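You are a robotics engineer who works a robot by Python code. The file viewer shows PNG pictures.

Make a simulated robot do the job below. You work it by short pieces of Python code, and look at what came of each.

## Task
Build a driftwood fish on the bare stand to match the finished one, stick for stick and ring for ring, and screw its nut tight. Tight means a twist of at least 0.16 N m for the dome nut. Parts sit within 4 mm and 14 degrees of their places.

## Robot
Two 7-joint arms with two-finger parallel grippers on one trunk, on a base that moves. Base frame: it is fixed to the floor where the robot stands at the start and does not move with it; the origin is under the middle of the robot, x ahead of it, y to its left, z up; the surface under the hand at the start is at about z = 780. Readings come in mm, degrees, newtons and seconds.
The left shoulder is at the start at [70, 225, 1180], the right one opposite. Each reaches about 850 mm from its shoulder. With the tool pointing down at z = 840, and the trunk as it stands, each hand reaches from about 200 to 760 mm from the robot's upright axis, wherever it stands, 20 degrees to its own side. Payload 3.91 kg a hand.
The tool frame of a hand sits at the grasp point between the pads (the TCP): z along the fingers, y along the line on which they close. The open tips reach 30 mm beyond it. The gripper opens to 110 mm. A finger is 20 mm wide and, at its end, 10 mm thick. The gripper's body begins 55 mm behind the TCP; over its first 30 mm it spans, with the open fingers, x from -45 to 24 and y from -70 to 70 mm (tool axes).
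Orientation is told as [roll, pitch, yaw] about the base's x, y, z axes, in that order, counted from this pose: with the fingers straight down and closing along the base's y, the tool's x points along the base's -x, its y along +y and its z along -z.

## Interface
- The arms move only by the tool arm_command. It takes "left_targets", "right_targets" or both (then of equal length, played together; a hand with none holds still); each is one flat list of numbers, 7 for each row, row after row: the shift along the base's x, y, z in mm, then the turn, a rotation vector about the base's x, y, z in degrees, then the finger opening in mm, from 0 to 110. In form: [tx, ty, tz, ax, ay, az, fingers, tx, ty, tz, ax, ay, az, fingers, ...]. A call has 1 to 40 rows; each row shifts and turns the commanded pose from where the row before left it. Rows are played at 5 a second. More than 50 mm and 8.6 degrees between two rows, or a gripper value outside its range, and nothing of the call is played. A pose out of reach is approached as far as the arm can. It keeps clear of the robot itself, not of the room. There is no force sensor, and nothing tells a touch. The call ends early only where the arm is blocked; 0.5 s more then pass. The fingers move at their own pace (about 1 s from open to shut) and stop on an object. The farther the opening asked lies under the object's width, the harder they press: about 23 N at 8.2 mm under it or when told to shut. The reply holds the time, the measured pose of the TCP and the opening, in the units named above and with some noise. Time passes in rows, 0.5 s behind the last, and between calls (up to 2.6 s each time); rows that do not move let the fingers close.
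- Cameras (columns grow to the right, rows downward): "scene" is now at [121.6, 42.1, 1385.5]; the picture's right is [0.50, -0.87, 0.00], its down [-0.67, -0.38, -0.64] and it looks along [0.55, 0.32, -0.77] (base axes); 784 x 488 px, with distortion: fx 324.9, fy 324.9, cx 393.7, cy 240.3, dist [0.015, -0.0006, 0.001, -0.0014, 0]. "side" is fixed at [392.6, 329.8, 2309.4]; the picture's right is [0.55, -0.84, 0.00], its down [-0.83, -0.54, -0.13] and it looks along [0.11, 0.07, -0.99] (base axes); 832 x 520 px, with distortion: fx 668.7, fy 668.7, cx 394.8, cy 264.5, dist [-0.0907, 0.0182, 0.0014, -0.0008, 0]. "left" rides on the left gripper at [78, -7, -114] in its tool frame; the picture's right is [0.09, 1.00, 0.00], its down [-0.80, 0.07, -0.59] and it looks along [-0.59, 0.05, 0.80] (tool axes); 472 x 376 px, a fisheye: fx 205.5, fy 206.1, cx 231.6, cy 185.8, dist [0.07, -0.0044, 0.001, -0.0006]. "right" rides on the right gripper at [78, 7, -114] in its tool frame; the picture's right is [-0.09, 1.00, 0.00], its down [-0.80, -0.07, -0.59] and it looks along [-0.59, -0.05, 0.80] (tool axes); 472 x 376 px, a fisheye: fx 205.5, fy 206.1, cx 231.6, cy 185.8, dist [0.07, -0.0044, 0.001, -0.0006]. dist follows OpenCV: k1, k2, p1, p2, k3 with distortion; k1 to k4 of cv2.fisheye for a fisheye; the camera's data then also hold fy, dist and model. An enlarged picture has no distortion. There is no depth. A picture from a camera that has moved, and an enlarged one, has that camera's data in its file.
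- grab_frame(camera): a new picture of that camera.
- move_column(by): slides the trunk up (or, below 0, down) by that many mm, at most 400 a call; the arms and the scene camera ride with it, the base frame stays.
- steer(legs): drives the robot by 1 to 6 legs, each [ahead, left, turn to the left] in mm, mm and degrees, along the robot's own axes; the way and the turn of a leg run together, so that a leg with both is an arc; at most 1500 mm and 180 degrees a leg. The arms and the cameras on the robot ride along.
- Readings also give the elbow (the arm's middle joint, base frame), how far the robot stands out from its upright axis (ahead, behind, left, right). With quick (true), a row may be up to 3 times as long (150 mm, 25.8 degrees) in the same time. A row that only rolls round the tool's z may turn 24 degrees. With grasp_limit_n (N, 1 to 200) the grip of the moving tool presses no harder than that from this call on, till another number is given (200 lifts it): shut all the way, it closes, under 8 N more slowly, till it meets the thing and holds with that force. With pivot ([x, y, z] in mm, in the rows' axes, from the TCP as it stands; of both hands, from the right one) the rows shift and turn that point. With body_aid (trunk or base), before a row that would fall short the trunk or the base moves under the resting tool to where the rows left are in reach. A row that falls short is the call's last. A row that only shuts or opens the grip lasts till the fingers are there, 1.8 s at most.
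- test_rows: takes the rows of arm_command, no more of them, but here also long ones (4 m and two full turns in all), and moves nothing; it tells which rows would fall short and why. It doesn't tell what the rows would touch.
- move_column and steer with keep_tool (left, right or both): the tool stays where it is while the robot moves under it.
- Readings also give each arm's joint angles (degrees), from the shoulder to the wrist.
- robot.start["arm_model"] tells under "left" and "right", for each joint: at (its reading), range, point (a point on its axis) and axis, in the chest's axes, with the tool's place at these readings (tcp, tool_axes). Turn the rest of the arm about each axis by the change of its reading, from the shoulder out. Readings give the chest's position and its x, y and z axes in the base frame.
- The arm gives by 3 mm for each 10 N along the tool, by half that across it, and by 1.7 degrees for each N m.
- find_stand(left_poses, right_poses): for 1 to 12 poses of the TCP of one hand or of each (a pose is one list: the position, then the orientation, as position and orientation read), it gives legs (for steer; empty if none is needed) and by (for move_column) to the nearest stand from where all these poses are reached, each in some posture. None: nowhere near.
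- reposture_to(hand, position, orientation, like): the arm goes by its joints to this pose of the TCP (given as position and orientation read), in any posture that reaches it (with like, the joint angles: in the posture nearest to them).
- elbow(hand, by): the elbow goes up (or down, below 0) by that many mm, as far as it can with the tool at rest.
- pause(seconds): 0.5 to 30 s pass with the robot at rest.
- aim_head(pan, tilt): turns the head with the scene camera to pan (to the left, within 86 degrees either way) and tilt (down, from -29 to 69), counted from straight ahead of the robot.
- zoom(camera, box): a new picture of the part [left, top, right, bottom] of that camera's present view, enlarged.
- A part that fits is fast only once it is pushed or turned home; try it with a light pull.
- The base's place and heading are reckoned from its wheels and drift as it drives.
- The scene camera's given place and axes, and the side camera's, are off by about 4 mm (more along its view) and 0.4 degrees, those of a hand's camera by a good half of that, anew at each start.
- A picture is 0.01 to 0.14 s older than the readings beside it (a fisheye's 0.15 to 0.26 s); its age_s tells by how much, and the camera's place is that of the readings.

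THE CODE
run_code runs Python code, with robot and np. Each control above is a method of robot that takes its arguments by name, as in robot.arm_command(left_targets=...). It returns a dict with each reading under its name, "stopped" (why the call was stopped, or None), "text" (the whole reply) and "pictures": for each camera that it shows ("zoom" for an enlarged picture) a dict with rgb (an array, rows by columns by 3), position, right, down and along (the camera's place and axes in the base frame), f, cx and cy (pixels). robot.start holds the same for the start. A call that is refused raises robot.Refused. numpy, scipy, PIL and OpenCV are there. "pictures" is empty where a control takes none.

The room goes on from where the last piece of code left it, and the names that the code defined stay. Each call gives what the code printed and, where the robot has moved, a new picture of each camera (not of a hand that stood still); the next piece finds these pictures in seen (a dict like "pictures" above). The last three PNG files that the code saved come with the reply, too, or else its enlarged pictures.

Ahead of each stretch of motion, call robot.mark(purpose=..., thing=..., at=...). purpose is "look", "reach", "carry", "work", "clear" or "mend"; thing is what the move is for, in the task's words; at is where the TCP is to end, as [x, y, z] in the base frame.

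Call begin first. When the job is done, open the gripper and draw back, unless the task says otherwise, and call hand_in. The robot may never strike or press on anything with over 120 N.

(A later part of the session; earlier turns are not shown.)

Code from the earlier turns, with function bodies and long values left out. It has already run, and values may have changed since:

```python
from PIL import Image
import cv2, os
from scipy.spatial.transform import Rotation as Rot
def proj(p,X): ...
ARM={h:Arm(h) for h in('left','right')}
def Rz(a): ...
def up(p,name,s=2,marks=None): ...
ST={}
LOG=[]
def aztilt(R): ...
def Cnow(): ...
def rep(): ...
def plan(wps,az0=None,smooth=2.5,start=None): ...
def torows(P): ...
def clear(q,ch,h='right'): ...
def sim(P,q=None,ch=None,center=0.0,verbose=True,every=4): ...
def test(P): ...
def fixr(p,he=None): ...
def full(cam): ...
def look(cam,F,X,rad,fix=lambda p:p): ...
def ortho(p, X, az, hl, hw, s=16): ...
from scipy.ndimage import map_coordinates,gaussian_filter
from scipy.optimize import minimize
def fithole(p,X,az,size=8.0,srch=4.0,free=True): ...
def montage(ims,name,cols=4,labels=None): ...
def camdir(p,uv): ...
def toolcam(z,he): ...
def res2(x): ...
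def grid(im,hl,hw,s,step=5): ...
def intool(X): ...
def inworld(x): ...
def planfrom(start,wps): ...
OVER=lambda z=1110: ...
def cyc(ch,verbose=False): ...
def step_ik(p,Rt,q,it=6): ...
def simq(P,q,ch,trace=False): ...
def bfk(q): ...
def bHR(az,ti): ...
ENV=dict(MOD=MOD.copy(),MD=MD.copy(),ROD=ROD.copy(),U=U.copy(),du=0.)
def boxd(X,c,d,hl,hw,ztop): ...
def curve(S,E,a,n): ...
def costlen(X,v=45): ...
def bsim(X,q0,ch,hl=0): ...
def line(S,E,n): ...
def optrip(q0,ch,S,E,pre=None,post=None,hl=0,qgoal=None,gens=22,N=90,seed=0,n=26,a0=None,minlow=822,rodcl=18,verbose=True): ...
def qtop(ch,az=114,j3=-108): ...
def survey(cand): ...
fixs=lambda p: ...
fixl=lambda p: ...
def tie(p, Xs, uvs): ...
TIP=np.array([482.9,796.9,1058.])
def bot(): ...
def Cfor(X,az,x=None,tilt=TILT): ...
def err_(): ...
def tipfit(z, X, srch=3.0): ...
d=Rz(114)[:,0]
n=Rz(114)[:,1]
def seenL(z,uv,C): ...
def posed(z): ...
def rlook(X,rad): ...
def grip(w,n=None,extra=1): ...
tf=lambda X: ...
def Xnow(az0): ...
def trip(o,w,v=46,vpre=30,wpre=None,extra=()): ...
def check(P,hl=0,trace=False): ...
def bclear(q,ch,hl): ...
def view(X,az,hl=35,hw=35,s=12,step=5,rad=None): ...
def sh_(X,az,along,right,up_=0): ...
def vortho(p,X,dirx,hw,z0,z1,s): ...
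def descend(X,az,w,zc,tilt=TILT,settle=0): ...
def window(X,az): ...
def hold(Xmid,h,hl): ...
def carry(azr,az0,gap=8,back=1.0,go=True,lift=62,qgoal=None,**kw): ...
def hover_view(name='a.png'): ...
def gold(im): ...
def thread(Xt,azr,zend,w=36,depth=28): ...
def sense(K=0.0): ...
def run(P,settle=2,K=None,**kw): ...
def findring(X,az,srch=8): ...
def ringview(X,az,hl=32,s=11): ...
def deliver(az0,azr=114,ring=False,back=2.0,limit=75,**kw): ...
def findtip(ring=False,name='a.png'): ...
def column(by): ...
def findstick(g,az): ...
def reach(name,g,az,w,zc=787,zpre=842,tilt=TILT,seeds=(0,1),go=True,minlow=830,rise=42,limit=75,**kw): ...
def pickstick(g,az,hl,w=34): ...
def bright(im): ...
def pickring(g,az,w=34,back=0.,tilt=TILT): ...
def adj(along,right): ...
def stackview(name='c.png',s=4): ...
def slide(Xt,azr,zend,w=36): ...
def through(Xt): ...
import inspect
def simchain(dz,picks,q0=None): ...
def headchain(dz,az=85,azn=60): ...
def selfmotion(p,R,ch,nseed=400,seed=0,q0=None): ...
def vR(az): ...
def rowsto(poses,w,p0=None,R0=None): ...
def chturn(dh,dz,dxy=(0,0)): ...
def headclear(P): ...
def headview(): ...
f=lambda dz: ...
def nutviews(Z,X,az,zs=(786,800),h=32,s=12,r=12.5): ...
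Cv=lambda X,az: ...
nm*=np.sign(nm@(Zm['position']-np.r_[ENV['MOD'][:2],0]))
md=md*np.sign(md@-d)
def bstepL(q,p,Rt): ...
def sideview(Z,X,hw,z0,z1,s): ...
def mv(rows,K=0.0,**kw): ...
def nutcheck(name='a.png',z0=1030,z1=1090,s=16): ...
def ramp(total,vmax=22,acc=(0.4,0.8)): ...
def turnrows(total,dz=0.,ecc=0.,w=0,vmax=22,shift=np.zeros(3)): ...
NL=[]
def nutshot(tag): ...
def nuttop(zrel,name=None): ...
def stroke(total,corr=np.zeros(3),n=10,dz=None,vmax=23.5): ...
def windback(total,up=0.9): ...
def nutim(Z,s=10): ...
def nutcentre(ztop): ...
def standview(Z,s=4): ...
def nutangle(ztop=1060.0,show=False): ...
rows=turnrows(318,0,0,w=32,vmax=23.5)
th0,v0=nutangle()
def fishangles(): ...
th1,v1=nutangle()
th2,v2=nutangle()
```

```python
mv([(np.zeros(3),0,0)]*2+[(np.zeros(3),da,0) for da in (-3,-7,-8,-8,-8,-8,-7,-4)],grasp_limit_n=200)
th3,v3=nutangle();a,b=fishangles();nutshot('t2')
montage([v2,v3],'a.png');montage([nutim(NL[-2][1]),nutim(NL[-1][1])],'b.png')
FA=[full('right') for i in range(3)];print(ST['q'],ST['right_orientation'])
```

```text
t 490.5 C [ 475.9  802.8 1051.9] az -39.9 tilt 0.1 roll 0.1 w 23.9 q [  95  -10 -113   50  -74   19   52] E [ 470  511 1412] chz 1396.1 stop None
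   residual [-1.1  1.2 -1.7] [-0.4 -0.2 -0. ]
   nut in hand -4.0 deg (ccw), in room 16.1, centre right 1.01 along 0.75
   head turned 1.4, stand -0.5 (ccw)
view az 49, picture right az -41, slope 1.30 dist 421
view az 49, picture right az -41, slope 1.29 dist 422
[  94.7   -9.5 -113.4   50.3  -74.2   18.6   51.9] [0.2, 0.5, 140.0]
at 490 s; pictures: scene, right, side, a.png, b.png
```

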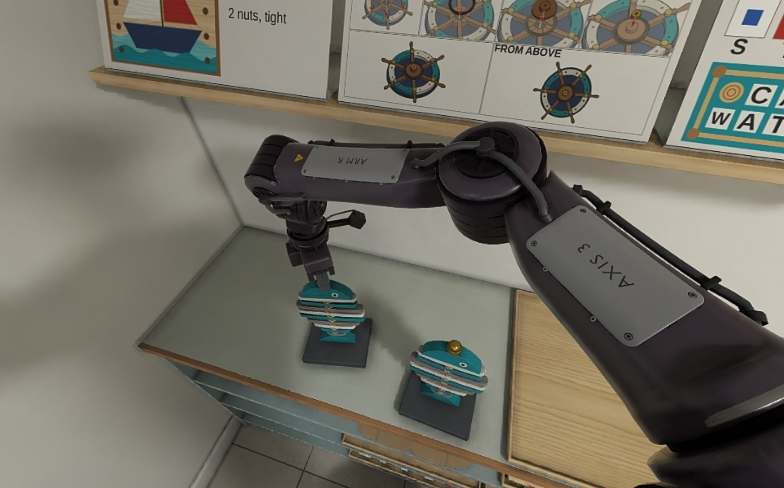

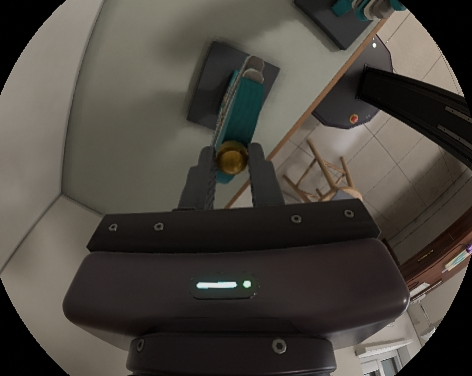

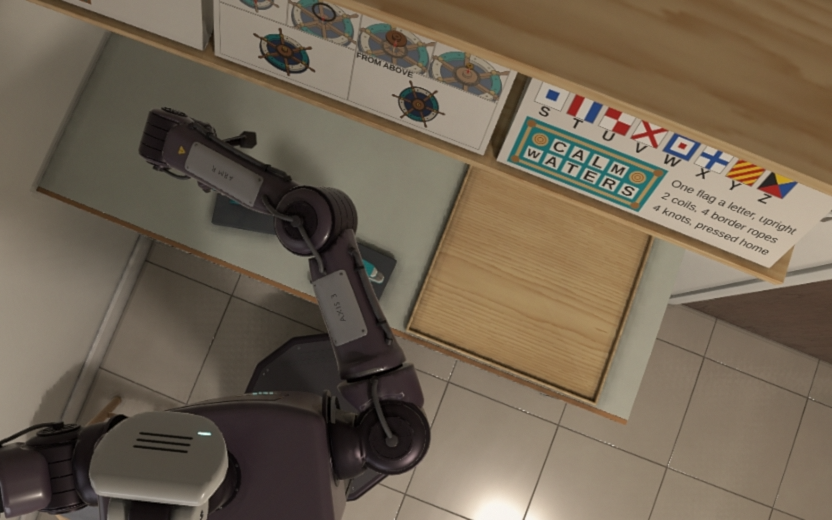

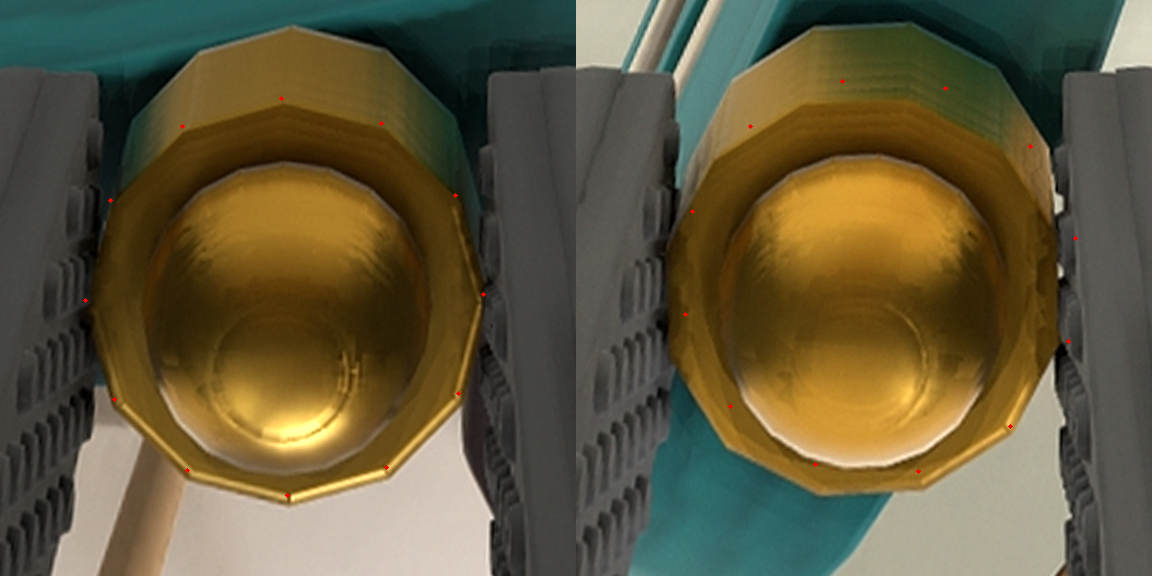

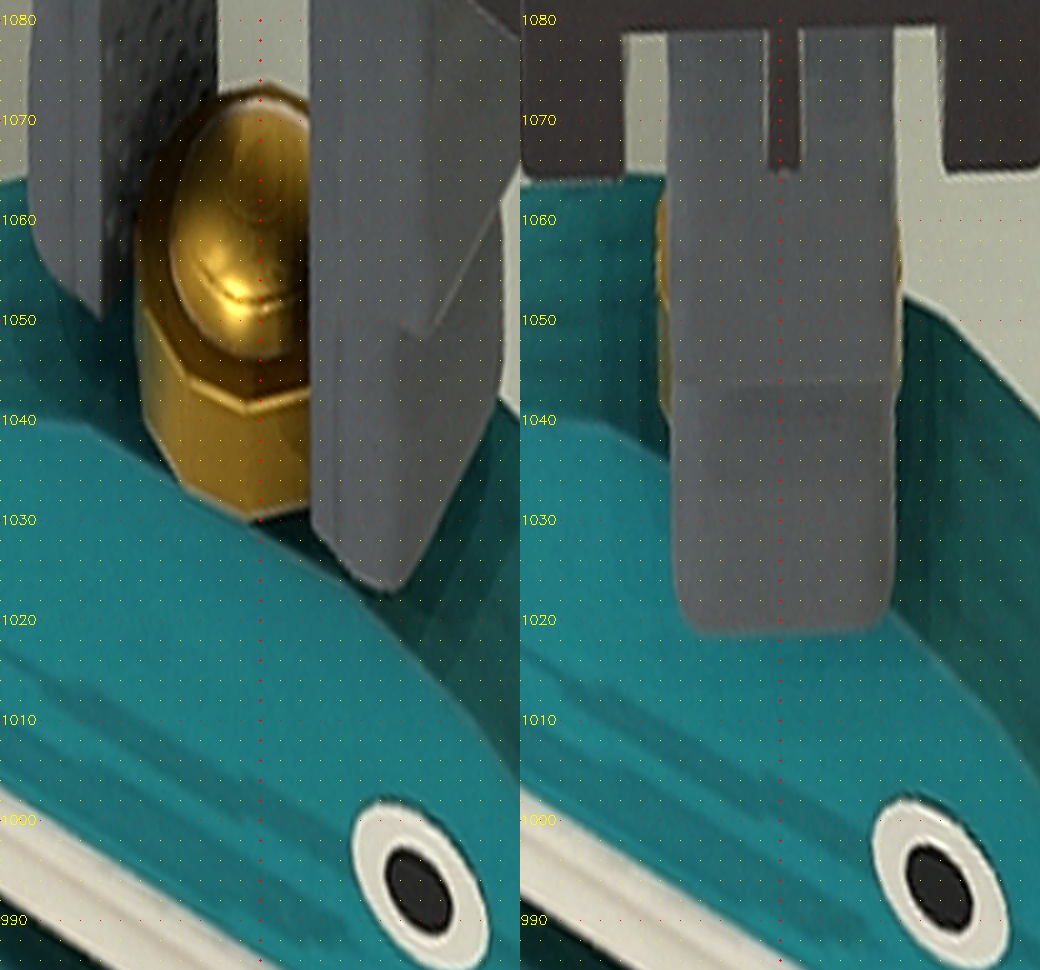

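```python
boxes=[[300,190-70,440,260-70],[270,130,370,210],[30,150,130,230],[290,0,390,80]]
def shots():
    F=[full('right') for i in range(3)];Zs_=[robot.zoom(camera='right',box=b)['pictures']['zoom'] for b in ([290,110,400,200],[20,140,130,230],[280,0,390,90],[170,30,290,120])]
    return F,Zs_
SA=shots();qa=ST['q'].copy();oa=ST['right_orientation']
robot.mark(purpose='work',thing='check and regrip the dome nut',at=list(ST['p']))
mv([(np.zeros(3),0,32)])
SB=shots();print(qa,ST['q'],oa,ST['right_orientation'])
def relrot(SA,SB):
    A=[];B=[]
    for za,zb in zip(SA[1],SB[1]):
        ga=cv2.cvtColor(za['rgb'],cv2.COLOR_RGB2GRAY);gb=cv2.cvtColor(zb['rgb'],cv2.COLOR_RGB2GRAY);ga=cv2.GaussianBlur(ga,(0,0),1);gb=cv2.GaussianBlur(gb,(0,0),1)
        p=cv2.goodFeaturesToTrack(ga,40,0.05,15,blockSize=9);q,st,er=cv2.calcOpticalFlowPyrLK(ga,gb,p,None,winSize=(31,31),maxLevel=2)
        d=(q-p)[st[:,0]==1,0];print('   flow',np.median(d,0).round(2),np.std(d,0).round(2),len(d),'f',round(za['f']))
        for (u,v),(u2,v2) in zip(p[st[:,0]==1,0],q[st[:,0]==1,0]):
            M=np.array([za['right'],za['down'],za['along']]).T
            a=M@[(u-za['cx'])/za['f'],(v-za['cy'])/za['f'],1];b=M@[(u2-za['cx'])/za['f'],(v2-za['cy'])/za['f'],1];A.append(a/np.linalg.norm(a));B.append(b/np.linalg.norm(b))
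    return np.array(A),np.array(B)
A_,B_=relrot(SA,SB)
montage([z['rgb'] for z in SB[1][:3]],'a.png')
th4,v4=nutangle();Image.fromarray(v4).save('b.png')
```

```text
t 491.3 C [ 475.9  802.8 1051.9] az -39.9 tilt 0.1 roll 0.1 w 32.4 q [  95   -9 -113   50  -74   19   52] E [ 473  511 1412] chz 1396.1 stop None
   residual [ 0.2  1.6 -1.3] [-0.2  0.1  0.1]
[  94.7   -9.5 -113.4   50.3  -74.2   18.6   51.9] [  94.7   -9.3 -113.3   50.3  -74.1   18.7   51.7] [0.2, 0.5, 140.0] [0.3, 0.2, 140.2]
   flow [ 4.5 -1.3] [1.5 1.1] 40 f 620
   flow [0.8 0.1] [3.  0.3] 6 f 492
   flow [ 3.4 -4.3] [0.5 0.7] 9 f 462
   flow [2.5 0.6] [0.5 0.7] 26 f 664
   nut in hand 3.2 deg (ccw), in room 23.3, centre right 0.58 along -1.18
at 491 s; pictures: scene, right, side, a.png, b.png
```

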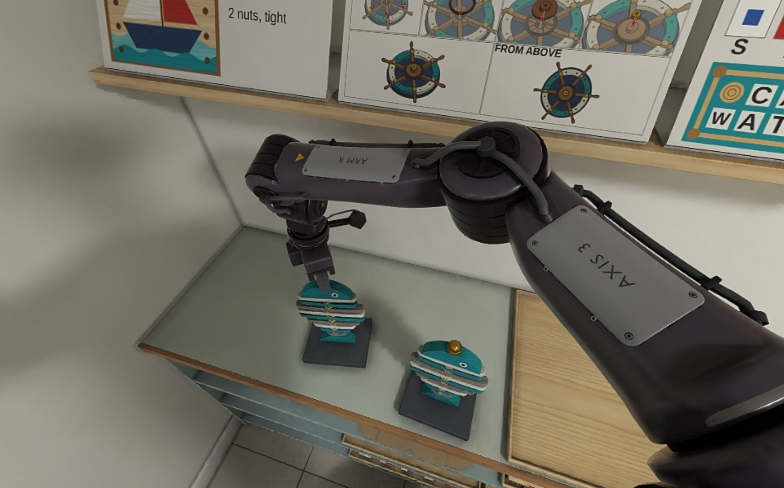

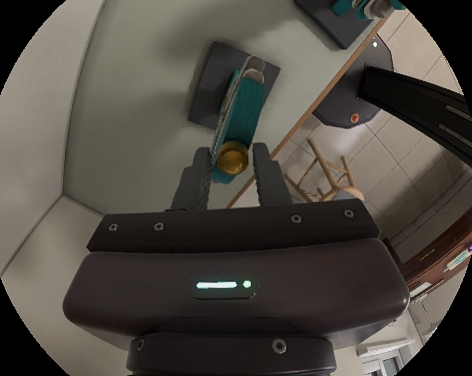

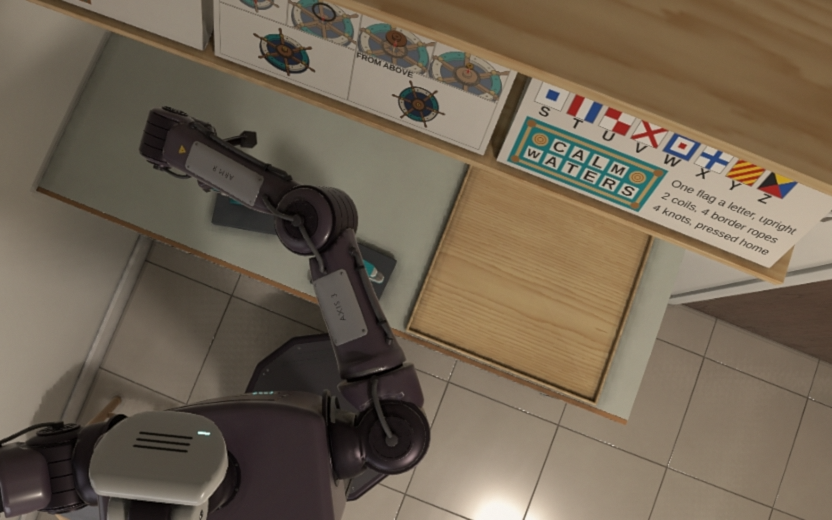

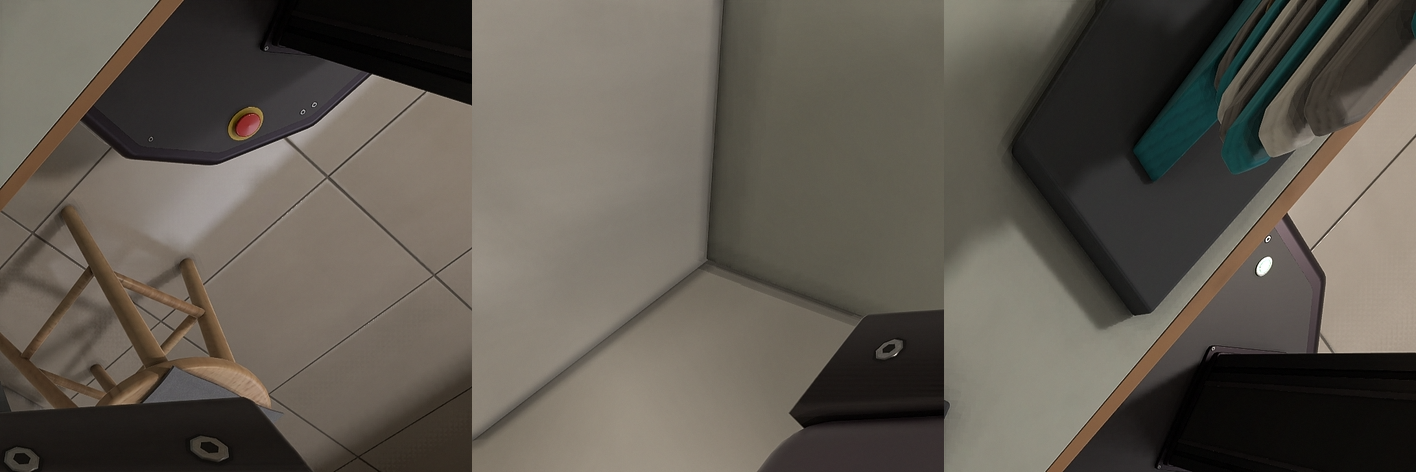

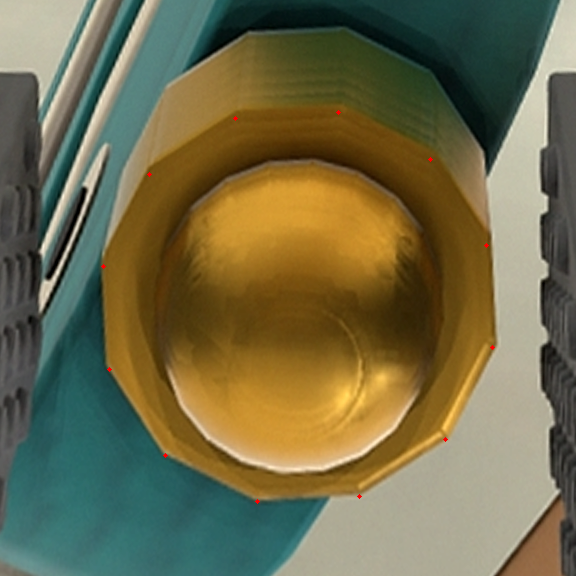

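```python
def rays(F,uv):
    K=np.array([[F['f'],0,F['cx']],[0,F.get('fy',F['f']),F['cy']],[0,0,1.]]);n_=cv2.fisheye.undistortPoints(uv.reshape(-1,1,2).astype(np.float64),K,np.array(F['dist'],float)[:4]).reshape(-1,2)
    r=np.c_[n_,np.ones(len(n_))];return r/np.linalg.norm(r,axis=1)[:,None]
def springback(SA,SB,show=None):
    F=SA[0][0];M=np.array([F['right'],F['down'],F['along']]).T;c=np.array(F['position']);A=[];B=[];W=[]
    hand=np.zeros((376,472),np.uint8);cv2.fillPoly(hand,[np.array([(50,376),(52,290),(92,200),(150,198),(182,132),(285,130),(312,190),(376,188),(422,285),(415,376)])],1)
    yy,xx=np.mgrid[:376,:472];ok=(hand==0)&(np.hypot(xx-F['cx'],yy-F['cy'])<222)
    ga,gb=[np.mean([cv2.cvtColor(f['rgb'],cv2.COLOR_RGB2GRAY) for f in S[0]],0).astype(np.uint8) for S in (SA,SB)]
    p=cv2.goodFeaturesToTrack(ga,200,0.01,6,mask=ok.astype(np.uint8),blockSize=5);q,st,er=cv2.calcOpticalFlowPyrLK(ga,gb,p,None,winSize=(13,13),maxLevel=1);k=st[:,0]==1
    A+=list(rays(F,p[k,0])@M.T);B+=list(rays(F,q[k,0])@M.T);W+=[1/0.15*205]*k.sum()
    for za,zb in zip(SA[1],SB[1]):
        ga,gb=[cv2.GaussianBlur(cv2.cvtColor(z['rgb'],cv2.COLOR_RGB2GRAY),(0,0),1) for z in (za,zb)]
        p=cv2.goodFeaturesToTrack(ga,40,0.03,15,blockSize=9);q,st,er=cv2.calcOpticalFlowPyrLK(ga,gb,p,None,winSize=(25,25),maxLevel=2);Mz=np.array([za['right'],za['down'],za['along']]).T
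        for (u,v),(u2,v2) in zip(p[st[:,0]==1,0],q[st[:,0]==1,0]):
            a=Mz@[(u-za['cx'])/za['f'],(v-za['cy'])/za['f'],1];b=Mz@[(u2-za['cx'])/za['f'],(v2-za['cy'])/za['f'],1];a/=np.linalg.norm(a);b/=np.linalg.norm(b)
            uv=proj(F,c+100*a)[0].astype(int)
            if 0<=uv[0]<472 and 0<=uv[1]<376 and ok[uv[1],uv[0]]:A.append(a);B.append(b);W.append(za['f']/0.2)
    A,B,W=map(np.array,(A,B,W));dz=np.minimum(A[:,2],-0.05);Lt=(780-c[2])/dz;Pt=c+A*Lt[:,None];u=Pt@Rz(12)[:,0];ontab=(u>478)&(A[:,2]<-0.2)
    L=np.where(ontab,Lt,np.minimum(-c[2]/dz,2500))
    for X,r_ in ((TIP,0),(np.r_[ENV['MOD'][:2],0],0)):
        for z in range(1060,800,-10):
            t=(z-c[2])/dz;Pz=c+A*t[:,None]-np.r_[X[:2],z];hit=(np.abs(Pz@Rz(110)[:,0])<80)&(np.abs(Pz@Rz(110)[:,1])<16)&(t<L);L=np.where(hit,t,L)
    from scipy.optimize import least_squares
    def r(x):
        Pn=A*L[:,None]-x[3:];Pn=Pn@Rot.from_rotvec(np.radians(x[:3])).as_matrix();Pn/=np.linalg.norm(Pn,axis=1)[:,None];return ((Pn-B)*W[:,None]).ravel()
    o=least_squares(r,np.zeros(6),loss='cauchy');cov=np.linalg.inv(o.jac.T@o.jac)
    print('   turn about x,y,z (deg)',[round(float(v),3) for v in o.x[:3]],'+-',[round(float(v),3) for v in np.sqrt(np.diag(cov))[:3]],'camera shift',o.x[3:].round(2).tolist(),'n',len(A),'median res %.2f'%np.median(np.abs(o.fun)));return o.x
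x=springback(SA,SB)
```

```text
turn about x,y,z (deg) [0.111, -0.096, -0.382] +- [0.008, 0.004, 0.009] camera shift [0.13, -0.21, 0.21] n 145 median res 0.34
at 491 s; pictures: none, as the robot has not moved
```

```python
print({k:(v if k!='rgb' else 0) for k,v in FA[0].items()})
print([f.get('age_s') for f in FA],[f.get('age_s') for f in SA[0]],[f.get('age_s') for f in SB[0]],[z.get('age_s') for z in SA[1]])
x=springback((FA,[]),(SA[0],[]))
x=springback((SA[0],[]),(SB[0],[]))
SC=shots();x=springback(SB,SC)
print(robot.grab_frame(camera='right')['text'][:600])
for st,_ in LOG[-22:]:print(st.get('time'),st['right_orientation'],np.round(st['q'],1),st['w'])
```

```text
{'position': array([ 537.3,  743.9, 1195.4]), 'right': array([-0.7, -0.7,  0. ]), 'down': array([-0.6,  0.6,  0.6]), 'along': array([-0.4,  0.4, -0.8]), 'f': 205.5, 'cx': 231.6, 'cy': 185.8, 'fy': 206.1, 'dist': array([ 0.1, -0. ,  0. , -0. ]), 'model': 'fisheye', 'age_s': 0.202, 'rgb': 0}
[0.202, 0.202, 0.202] [0.202, 0.202, 0.202] [0.184, 0.184, 0.184] [0.202, 0.202, 0.202, 0.202]
   turn about x,y,z (deg) [0.0, -0.004, -0.001] +- [0.013, 0.009, 0.012] camera shift [-0.01, -0.02, 0.07] n 75 median res 0.11
   turn about x,y,z (deg) [0.124, -0.096, -0.358] +- [0.015, 0.011, 0.015] camera shift [0.13, -0.09, 0.56] n 77 median res 0.34
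   turn about x,y,z (deg) [0.005, 0.003, 0.003] +- [0.008, 0.004, 0.009] camera shift [0.0, -0.01, -0.08] n 143 median res 0.19
taken
None [0.1, 0.2, -14.9] [ 100.    -9.2 -121.    55.8  -67.1   26.  -146.8] 22.7
None [0.1, 0.2, -14.8] [  99.4   -9.7 -121.3   55.1  -66.8   25.9 -146.8] 22.7
None [0.1, 0.2, -14.9] [  99.2   -9.6 -121.5   54.9  -66.6   26.  -147. ] 22.7
None [0.1, 0.2, -14.8] [  98.8   -9.6 -121.7   54.9  -66.3   25.7 -146.9] 22.7
None [0.1, 0.2, -14.8] [  98.6   -9.6 -121.7   54.9  -66.1   25.6 -146.9] 22.7
None [0.1, 0.2, -14.9] [  98.5   -9.8 -121.9   54.3  -66.1   25.8 -147.1] 22.7
None [0.0, 0.3, -131.0] [  93.5   -8.3 -111.2   51.   -74.6   16.   -37.5] 22.7
None [0.3, 0.3, 44.9] [  92.    -9.2 -110.    47.7  -75.8   15.5  144.2] 22.7
None [0.2, 0.4, 45.2] [  91.9   -9.2 -110.2   47.6  -75.7   15.4  143.7] 31.8
None [0.0, 0.1, -7.5] [ 103.8  -12.1 -132.1   59.1  -55.4   33.6 -145.1] 31.8
None [-0.1, 0.2, 32.2] [  90.2   -8.6 -105.7   47.2  -78.4   10.8  155.3] 22.8
None [0.2, 0.4, -7.8] [ 102.8  -11.3 -130.1   58.4  -57.3   32.2 -146.7] 32.0
None [-0.1, 0.5, 32.2] [  91.9   -9.  -108.6   47.8  -77.2   14.4  156.5] 22.3
None [0.0, 0.2, -7.7] [ 102.3  -11.5 -129.4   57.9  -58.4   31.6 -147.3] 31.9
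None [0.0, 0.2, 31.9] [  90.7   -8.6 -106.6   47.5  -77.8   11.9  156. ] 22.6
None [-0.1, 0.0, -7.9] [ 102.4  -11.7 -129.9   57.9  -58.    31.8 -146.9] 31.7
None [-0.1, 0.4, 32.0] [  92.8   -9.1 -111.1   48.9  -75.3   16.3  158.2] 24.2
None [-0.1, 0.2, -9.8] [ 101.7  -11.5 -128.7   57.1  -59.5   31.  -146.4] 32.0
None [0.0, 0.1, -144.8] [  93.1   -8.6 -111.7   50.5  -74.2   16.1  -23.8] 23.5
None [0.1, 0.5, -166.8] [  92.4   -8.7 -109.9   49.7  -75.7   14.2   -2.8] 23.9
None [0.2, 0.5, 140.0] [  94.7   -9.5 -113.4   50.3  -74.2   18.6   51.9] 23.9
None [0.3, 0.2, 140.2] [  94.7   -9.3 -113.3   50.3  -74.1   18.7   51.7] 32.4
at 491 s; pictures: 947_zoom.png, 948_zoom.png, 949_zoom.png
```

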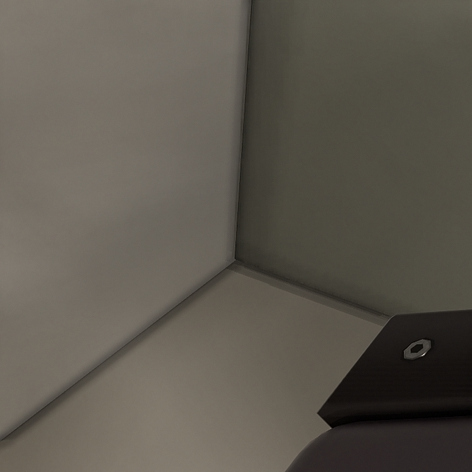

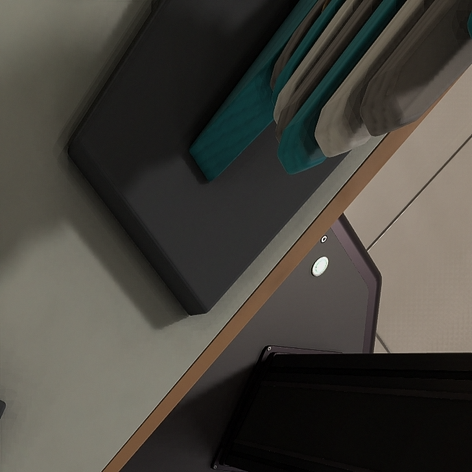

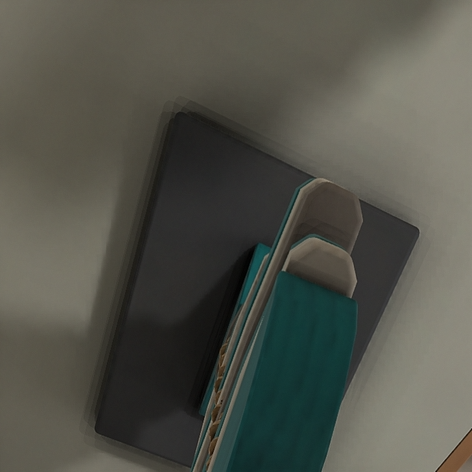

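```python
robot.mark(purpose='work',thing='tighten the dome nut',at=list(ST['p']))
mv([(np.zeros(3),0,0)]*2+[(np.zeros(3),da,0) for da in (-3,-6,-7,-7,-6,-4,-2,0,0)],grasp_limit_n=200)
SA=shots();qa=ST['q'].copy();oa=ST['right_orientation']
th5,v5=nutangle();a,b=fishangles();nutshot('t3')
montage([v4,v5],'a.png');montage([nutim(NL[-3][1]),nutim(NL[-1][1])],'b.png');up(rlook(np.r_[TIP[:2],1055],25),'c.png',2);print(qa,oa)
```

```text
t 494.1 C [ 481.   806.  1051.9] az -74.9 tilt 0.1 roll 0.1 w 23.6 q [  96   -9 -114   51  -74   20   87] E [ 473  507 1411] chz 1391.5 stop None
   residual [-0.7  1.1 -1.2] [-0.1  0.3  0.2]
   nut in hand 7.5 deg (ccw), in room 22.6, centre right -0.02 along -0.67
   head turned 1.4, stand -0.5 (ccw)
view az 49, picture right az -41, slope 1.30 dist 421
view az 49, picture right az -41, slope 1.28 dist 422
[  95.6   -9.  -113.9   51.3  -73.6   19.8   87.3] [0.3, 0.1, 105.3]
at 494 s; pictures: scene, right, side, a.png, b.png, c.png
```

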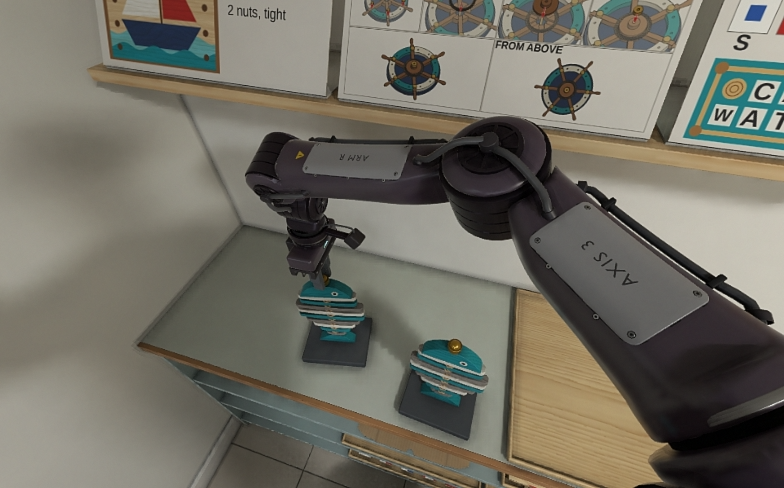

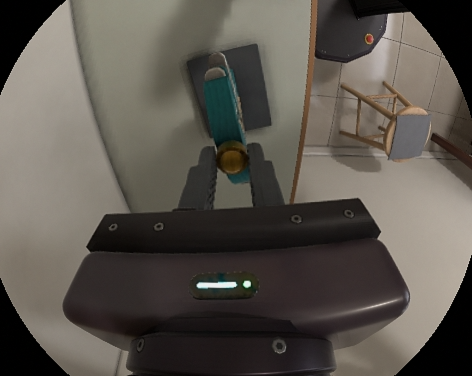

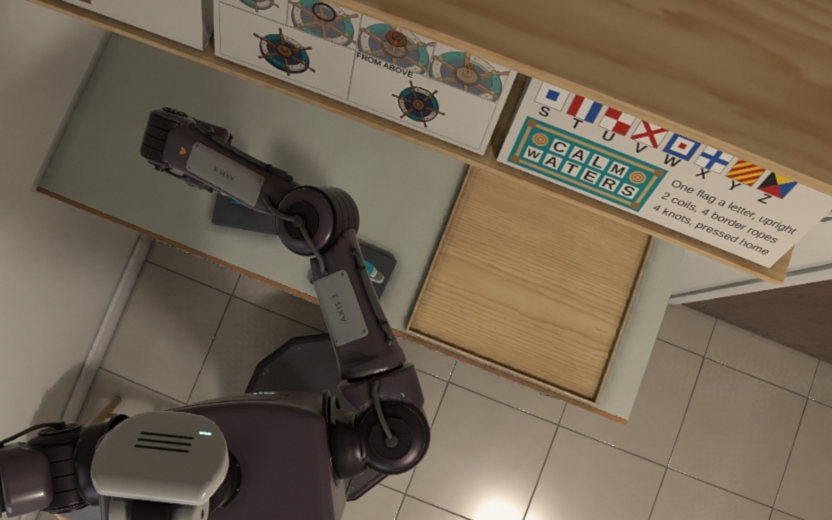

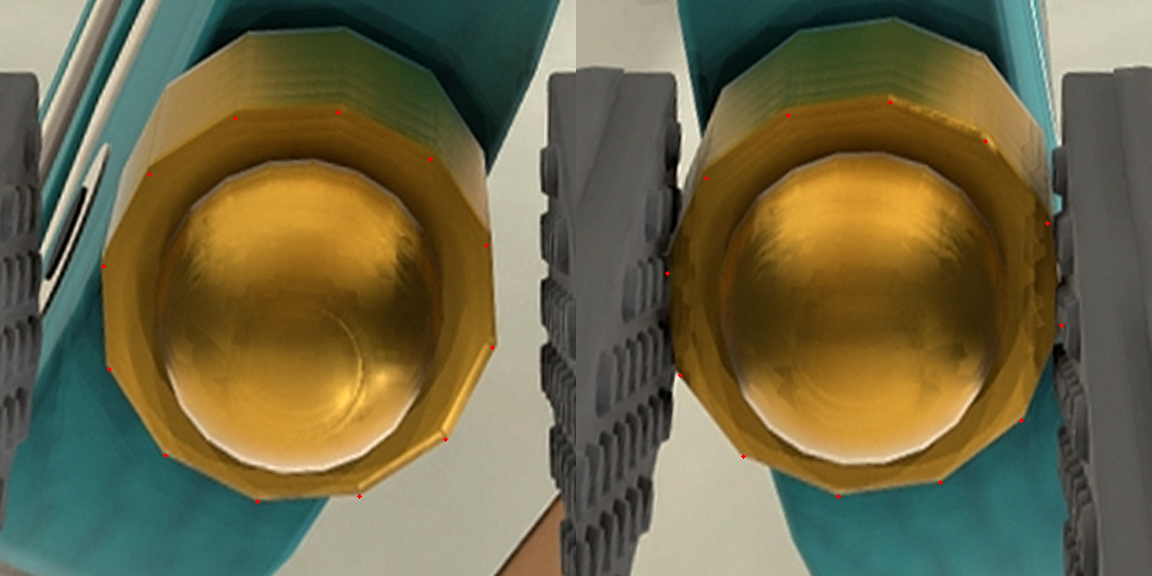

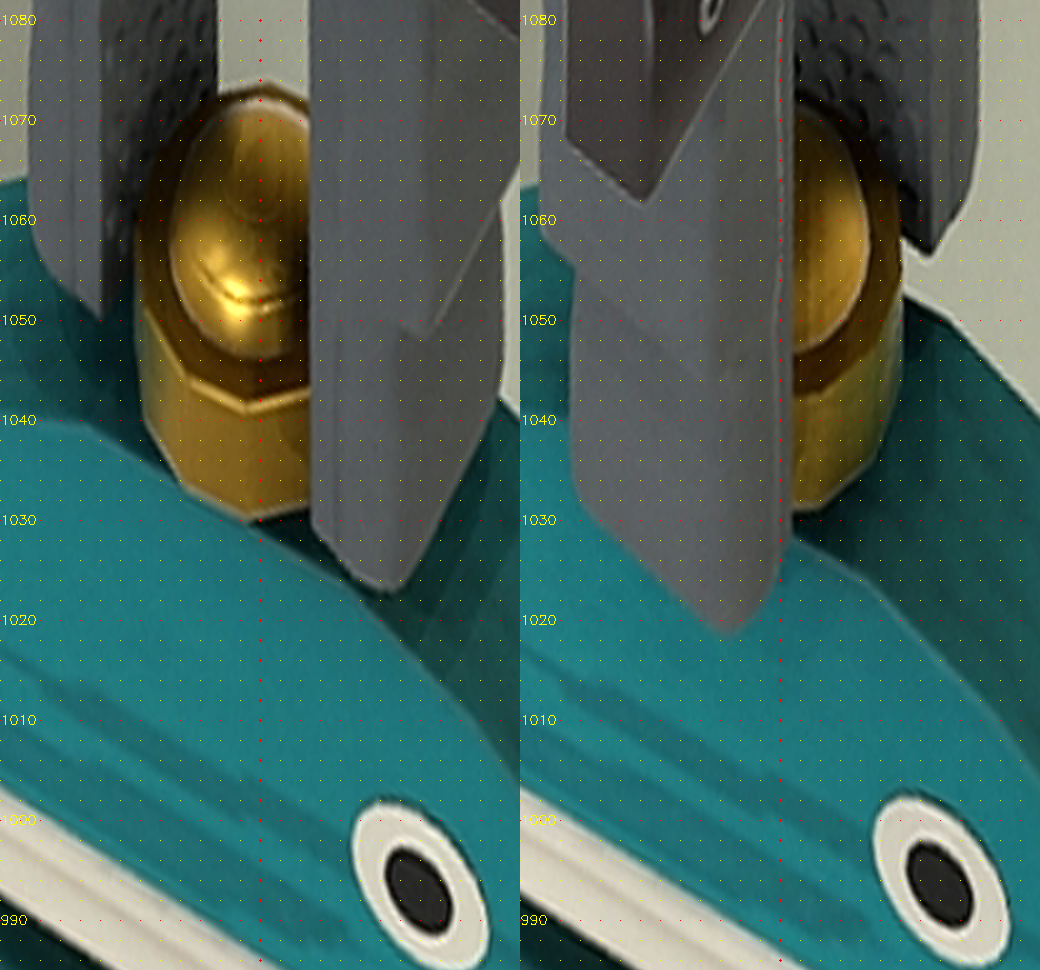

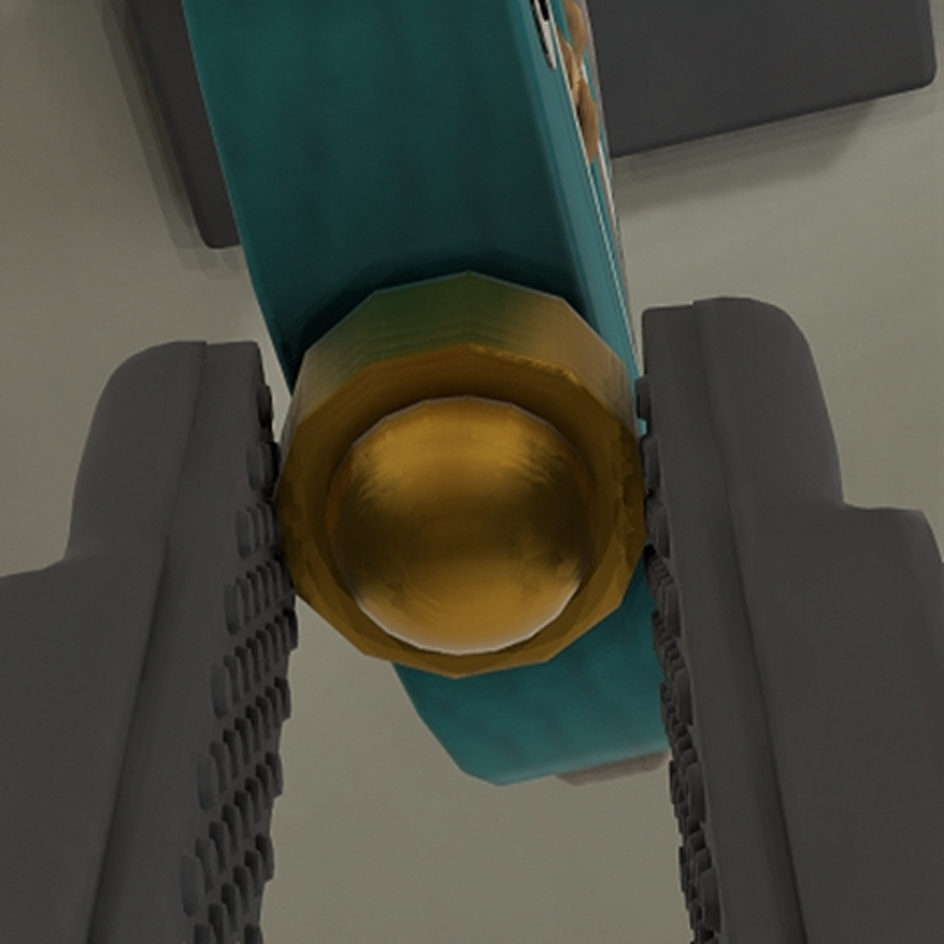

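```python
robot.mark(purpose='clear',thing='dome nut',at=list(ST['p']+[0,0,70]))
mv([(np.zeros(3),0,40),(np.zeros(3),0,40)])
SB=shots();print(qa,ST['q'],oa,ST['right_orientation'])
x=springback(SA,SB);print('twist held %.2f N m'%(-x[2]/1.7))
th6,v6=nutangle();a,b=fishangles()
Zs,ZL=nutcheck('b.png',1025,1080);Image.fromarray(v6).save('a.png')
```

```text
t 495.1 C [ 481.   806.  1051.9] az -74.9 tilt 0.1 roll 0.1 w 39.7 q [  96   -9 -114   51  -74   20   87] E [ 473  512 1411] chz 1391.6 stop None
   residual [ 0.2  1.1 -1.5] [-0.1  0.2  0.2]
[  95.6   -9.  -113.9   51.3  -73.6   19.8   87.3] [  95.6   -9.1 -114.    51.   -73.7   20.    87.1] [0.3, 0.1, 105.3] [0.3, 0.2, 105.3]
   turn about x,y,z (deg) [-0.046, -0.017, -0.015] +- [0.012, 0.005, 0.013] camera shift [0.5, 0.11, 0.4] n 230 median res 0.80
twist held 0.01 N m
   nut in hand 7.4 deg (ccw), in room 22.5, centre right 1.00 along -0.62
   head turned 1.4, stand -0.5 (ccw)
view az 49, picture right az -41, slope 1.28 dist 422
view az -18, picture right az -108, slope 0.61 dist 512
at 495 s; pictures: scene, right, side, b.png, a.png
```

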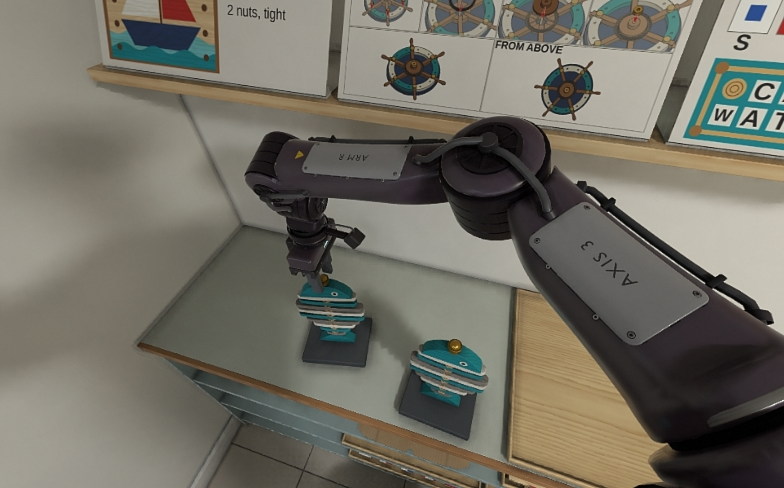

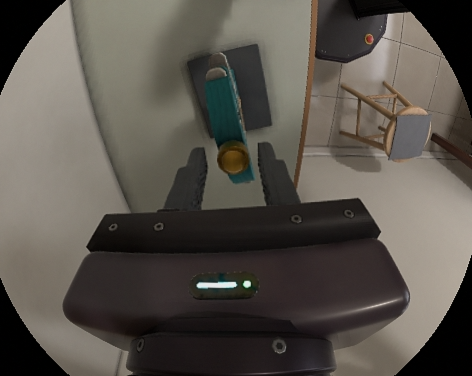

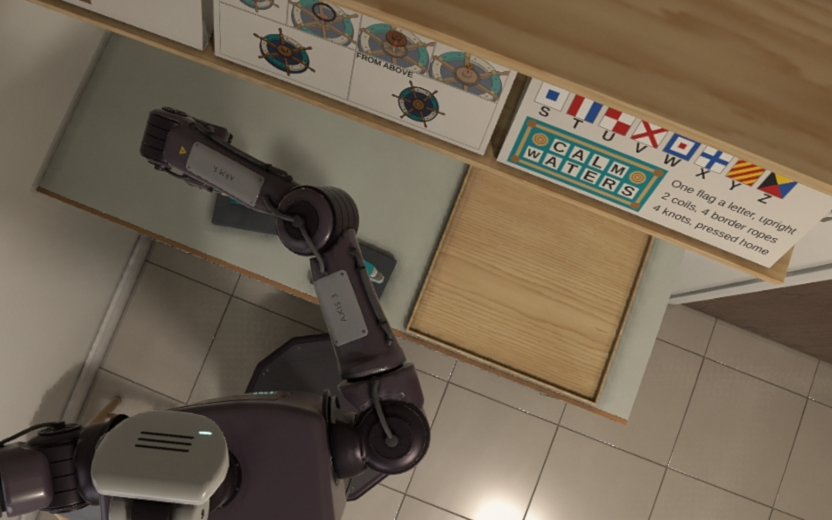

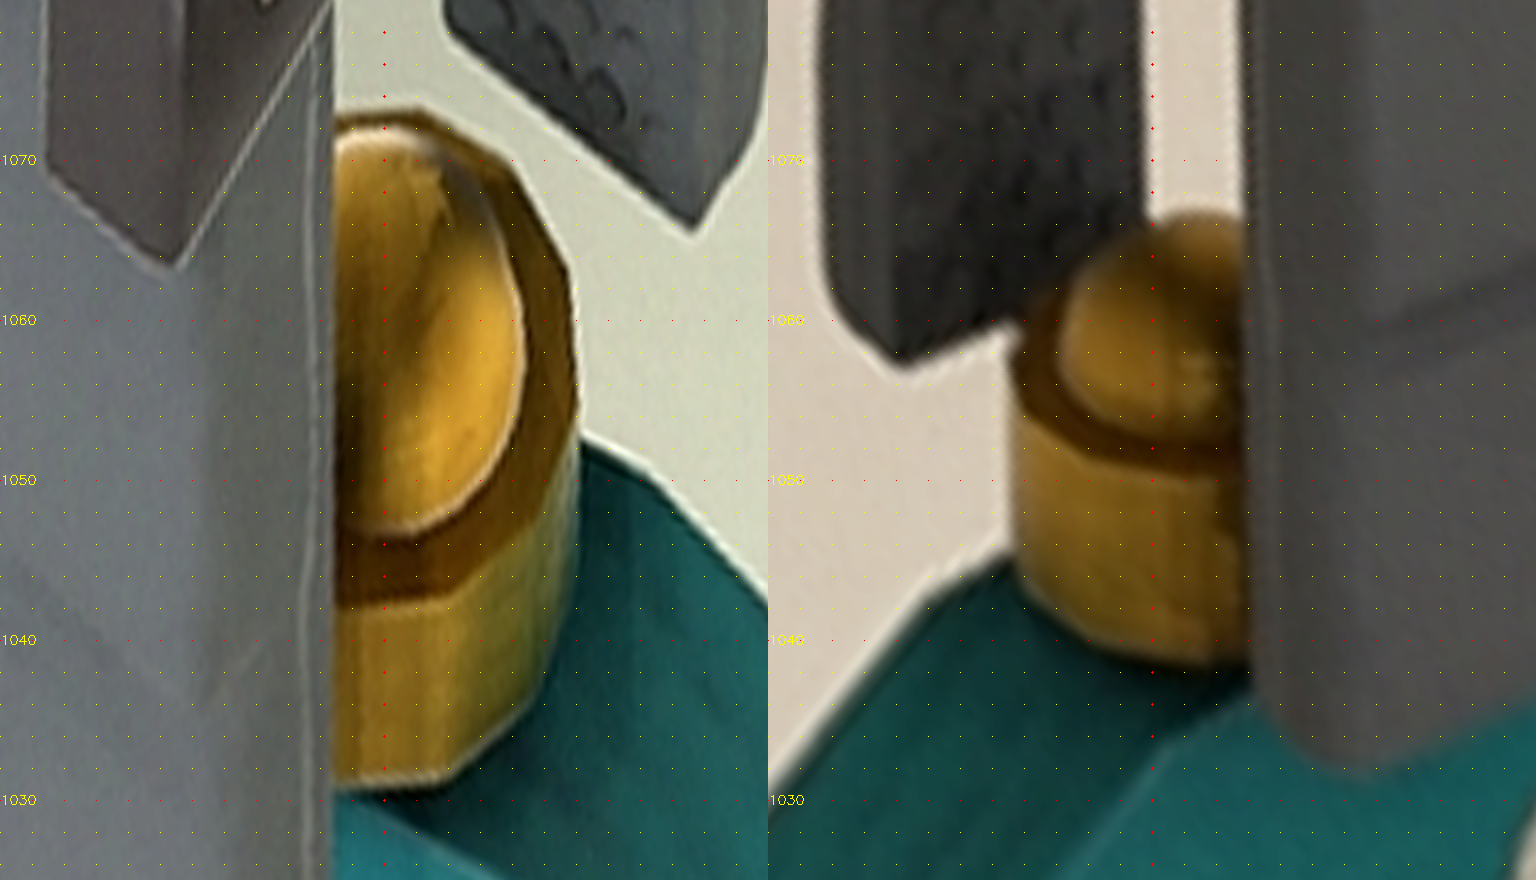

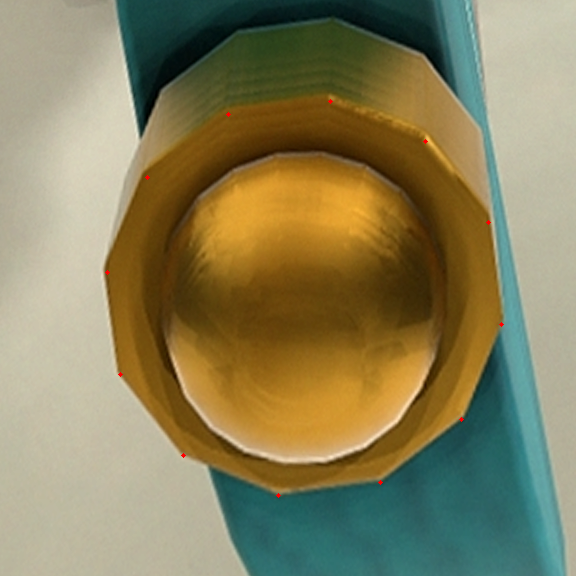

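```python
a0=aztilt(ST['R'])[0];C0=Cnow();ENV['stack']=(1066,55)
C1=C0+[0,0,48];C2=C0+np.array([-45,-50,78]);C3=C0+np.array([-95,-105,88])
P=plan([(C1,a0,0,44,22),(C2,a0,0,60,34),(C3,a0,0,70,34)],az0=a0,smooth=2.2);check(P,trace=True);t_=test(P)
```

```text
Traceback (most recent call last):
  File "code46", line 27, in check
    Q,err,(m,sh,rd,low,own)=bsim(Xd[None],ST['q'],ST['ch'],hl);mg=np.minimum(Q-RNG[:,0],RNG[:,1]-Q).min(2)
                            ~~~~^^^^^^^^^^^^^^^^^^^^^^^^^^^^^^
  File "code31", line 47, in bsim
    for k in range(3):q,e=bstep(q,p[:,0],R[:,0])
                          ~~~~~^^^^^^^^^^^^^^^^^
  File "code120", line 4, in bstepL
    pp,RR_,pts,axs=bfk(q);D=Rt@RR_.transpose(0,2,1)
                   ~~~^^^
  File "code31", line 4, in bfk
    N=len(q);R=np.tile(np.eye(3),(N,1,1));t=np.zeros((N,3));pts=np.empty((N,7,3));axs=np.empty((N,7,3));th=np.radians(q-A_.q0)
                                                                                                                        ^^^^^
AttributeError: 'numpy.ndarray' object has no attribute 'q0'
at 495 s; pictures: none, as the robot has not moved
```

```python
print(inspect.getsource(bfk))
cands={k:v for k,v in globals().items() if hasattr(v,'q0')};print(cands)
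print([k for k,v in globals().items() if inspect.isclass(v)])
for k,v in globals().copy().items():
    if isinstance(v,dict) and any(hasattr(x,'q0') for x in v.values()):print('dict',k,list(v))
```

```text
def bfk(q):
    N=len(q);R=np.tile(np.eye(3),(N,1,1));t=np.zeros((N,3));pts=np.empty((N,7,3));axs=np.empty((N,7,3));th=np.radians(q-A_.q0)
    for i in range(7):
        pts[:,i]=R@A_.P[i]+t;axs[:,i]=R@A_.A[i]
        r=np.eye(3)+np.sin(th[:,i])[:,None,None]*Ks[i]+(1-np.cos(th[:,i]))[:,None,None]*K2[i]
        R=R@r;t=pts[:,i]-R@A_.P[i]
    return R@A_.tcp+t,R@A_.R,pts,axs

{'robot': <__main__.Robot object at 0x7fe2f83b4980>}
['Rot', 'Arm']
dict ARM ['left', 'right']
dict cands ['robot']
at 495 s; pictures: none, as the robot has not moved
```

```python
A_=ARM['right']
pp,RR,_,_=bfk(ST['q'][None]);print(ST['ch'][0]+ST['ch'][1]@pp[0],ST['p'])
qe=check(P,trace=True);t_=test(P)
if t_.startswith('every'):
    robot.mark(purpose='clear',thing='finished fish',at=list(P[-1][0]))
    run(P,settle=1)
    Zo3=fixs(look('scene',full('scene'),np.r_[TIP[:2],930],140,fixs));Zm3=fixs(look('scene',full('scene'),np.r_[ENV['MOD'][:2],930],140,fixs))
    montage([vortho(Zo3,TIP+11*n,-d,90,790,1095,3.6),vortho(Zm3,np.r_[ENV['MOD'][:2],0]+11*nm,md,90,790,1095,3.6)],'c.png')
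    Zn=fixs(look('scene',full('scene'),np.r_[TIP[:2],1040],40,fixs));Zmn=fixs(look('scene',full('scene'),np.r_[ENV['MOD'][:2],1040],40,fixs))
    montage([vortho(Zn,TIP+11*n,-d,36,1000,1095,9),vortho(Zmn,np.r_[ENV['MOD'][:2],0]+11*nm,md,36,1000,1095,9)],'b.png')
    fishangles()
```

```text
[ 483.6  793.5 1082.6] [ 483.6  796.4 1082. ]
     [ 481  806 1052  -75    0] [  98  -11 -119   52  -70   25   90] model 205 shelf 79 rod -3
     [ 481  806 1071  -75    0] [ 102  -10 -121   54  -68   28   93] model 212 shelf 68 rod 5
     [ 467  790 1108  -75    0] [ 108   -7 -120   65  -68   30   98] model 214 shelf 69 rod 39
     [ 427  746 1131  -75    0] [ 115    1 -116   85  -67   27  109] model 197 shelf 98 rod 71
     [ 391  707 1139  -75    0] [ 117    5 -112   98  -66   24  118] model 180 shelf 93 rod 107
  rows 9 margin 12 model 177 shelf 61 rod -3 err 0.003 end q [ 118    5 -112  100  -66   24  120]
  test: every row is in reach
t 497.9 C [ 386.3  700.9 1139.6] az -74.9 tilt 0.0 roll -0.0 w 70.0 q [ 114    7 -108  100  -71   21  118] E [ 516  436 1509] chz 1393.1 stop None
   residual [ 0.8 -0.2 -0.8] [-0.1 -0.1  0.1] reading-cam [-0.6 -1.5 -0.7]
numpy/_core/fromnumeric.py:3860: RuntimeWarning: Mean of empty slice.
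  return _methods._mean(a, axis=axis, dtype=dtype,
numpy/_core/_methods.py:144: RuntimeWarning: invalid value encountered in scalar divide
  ret = ret.dtype.type(ret / rcount)
   head turned nan, stand -0.4 (ccw)
at 498 s; pictures: scene, right, side, c.png, b.png
```

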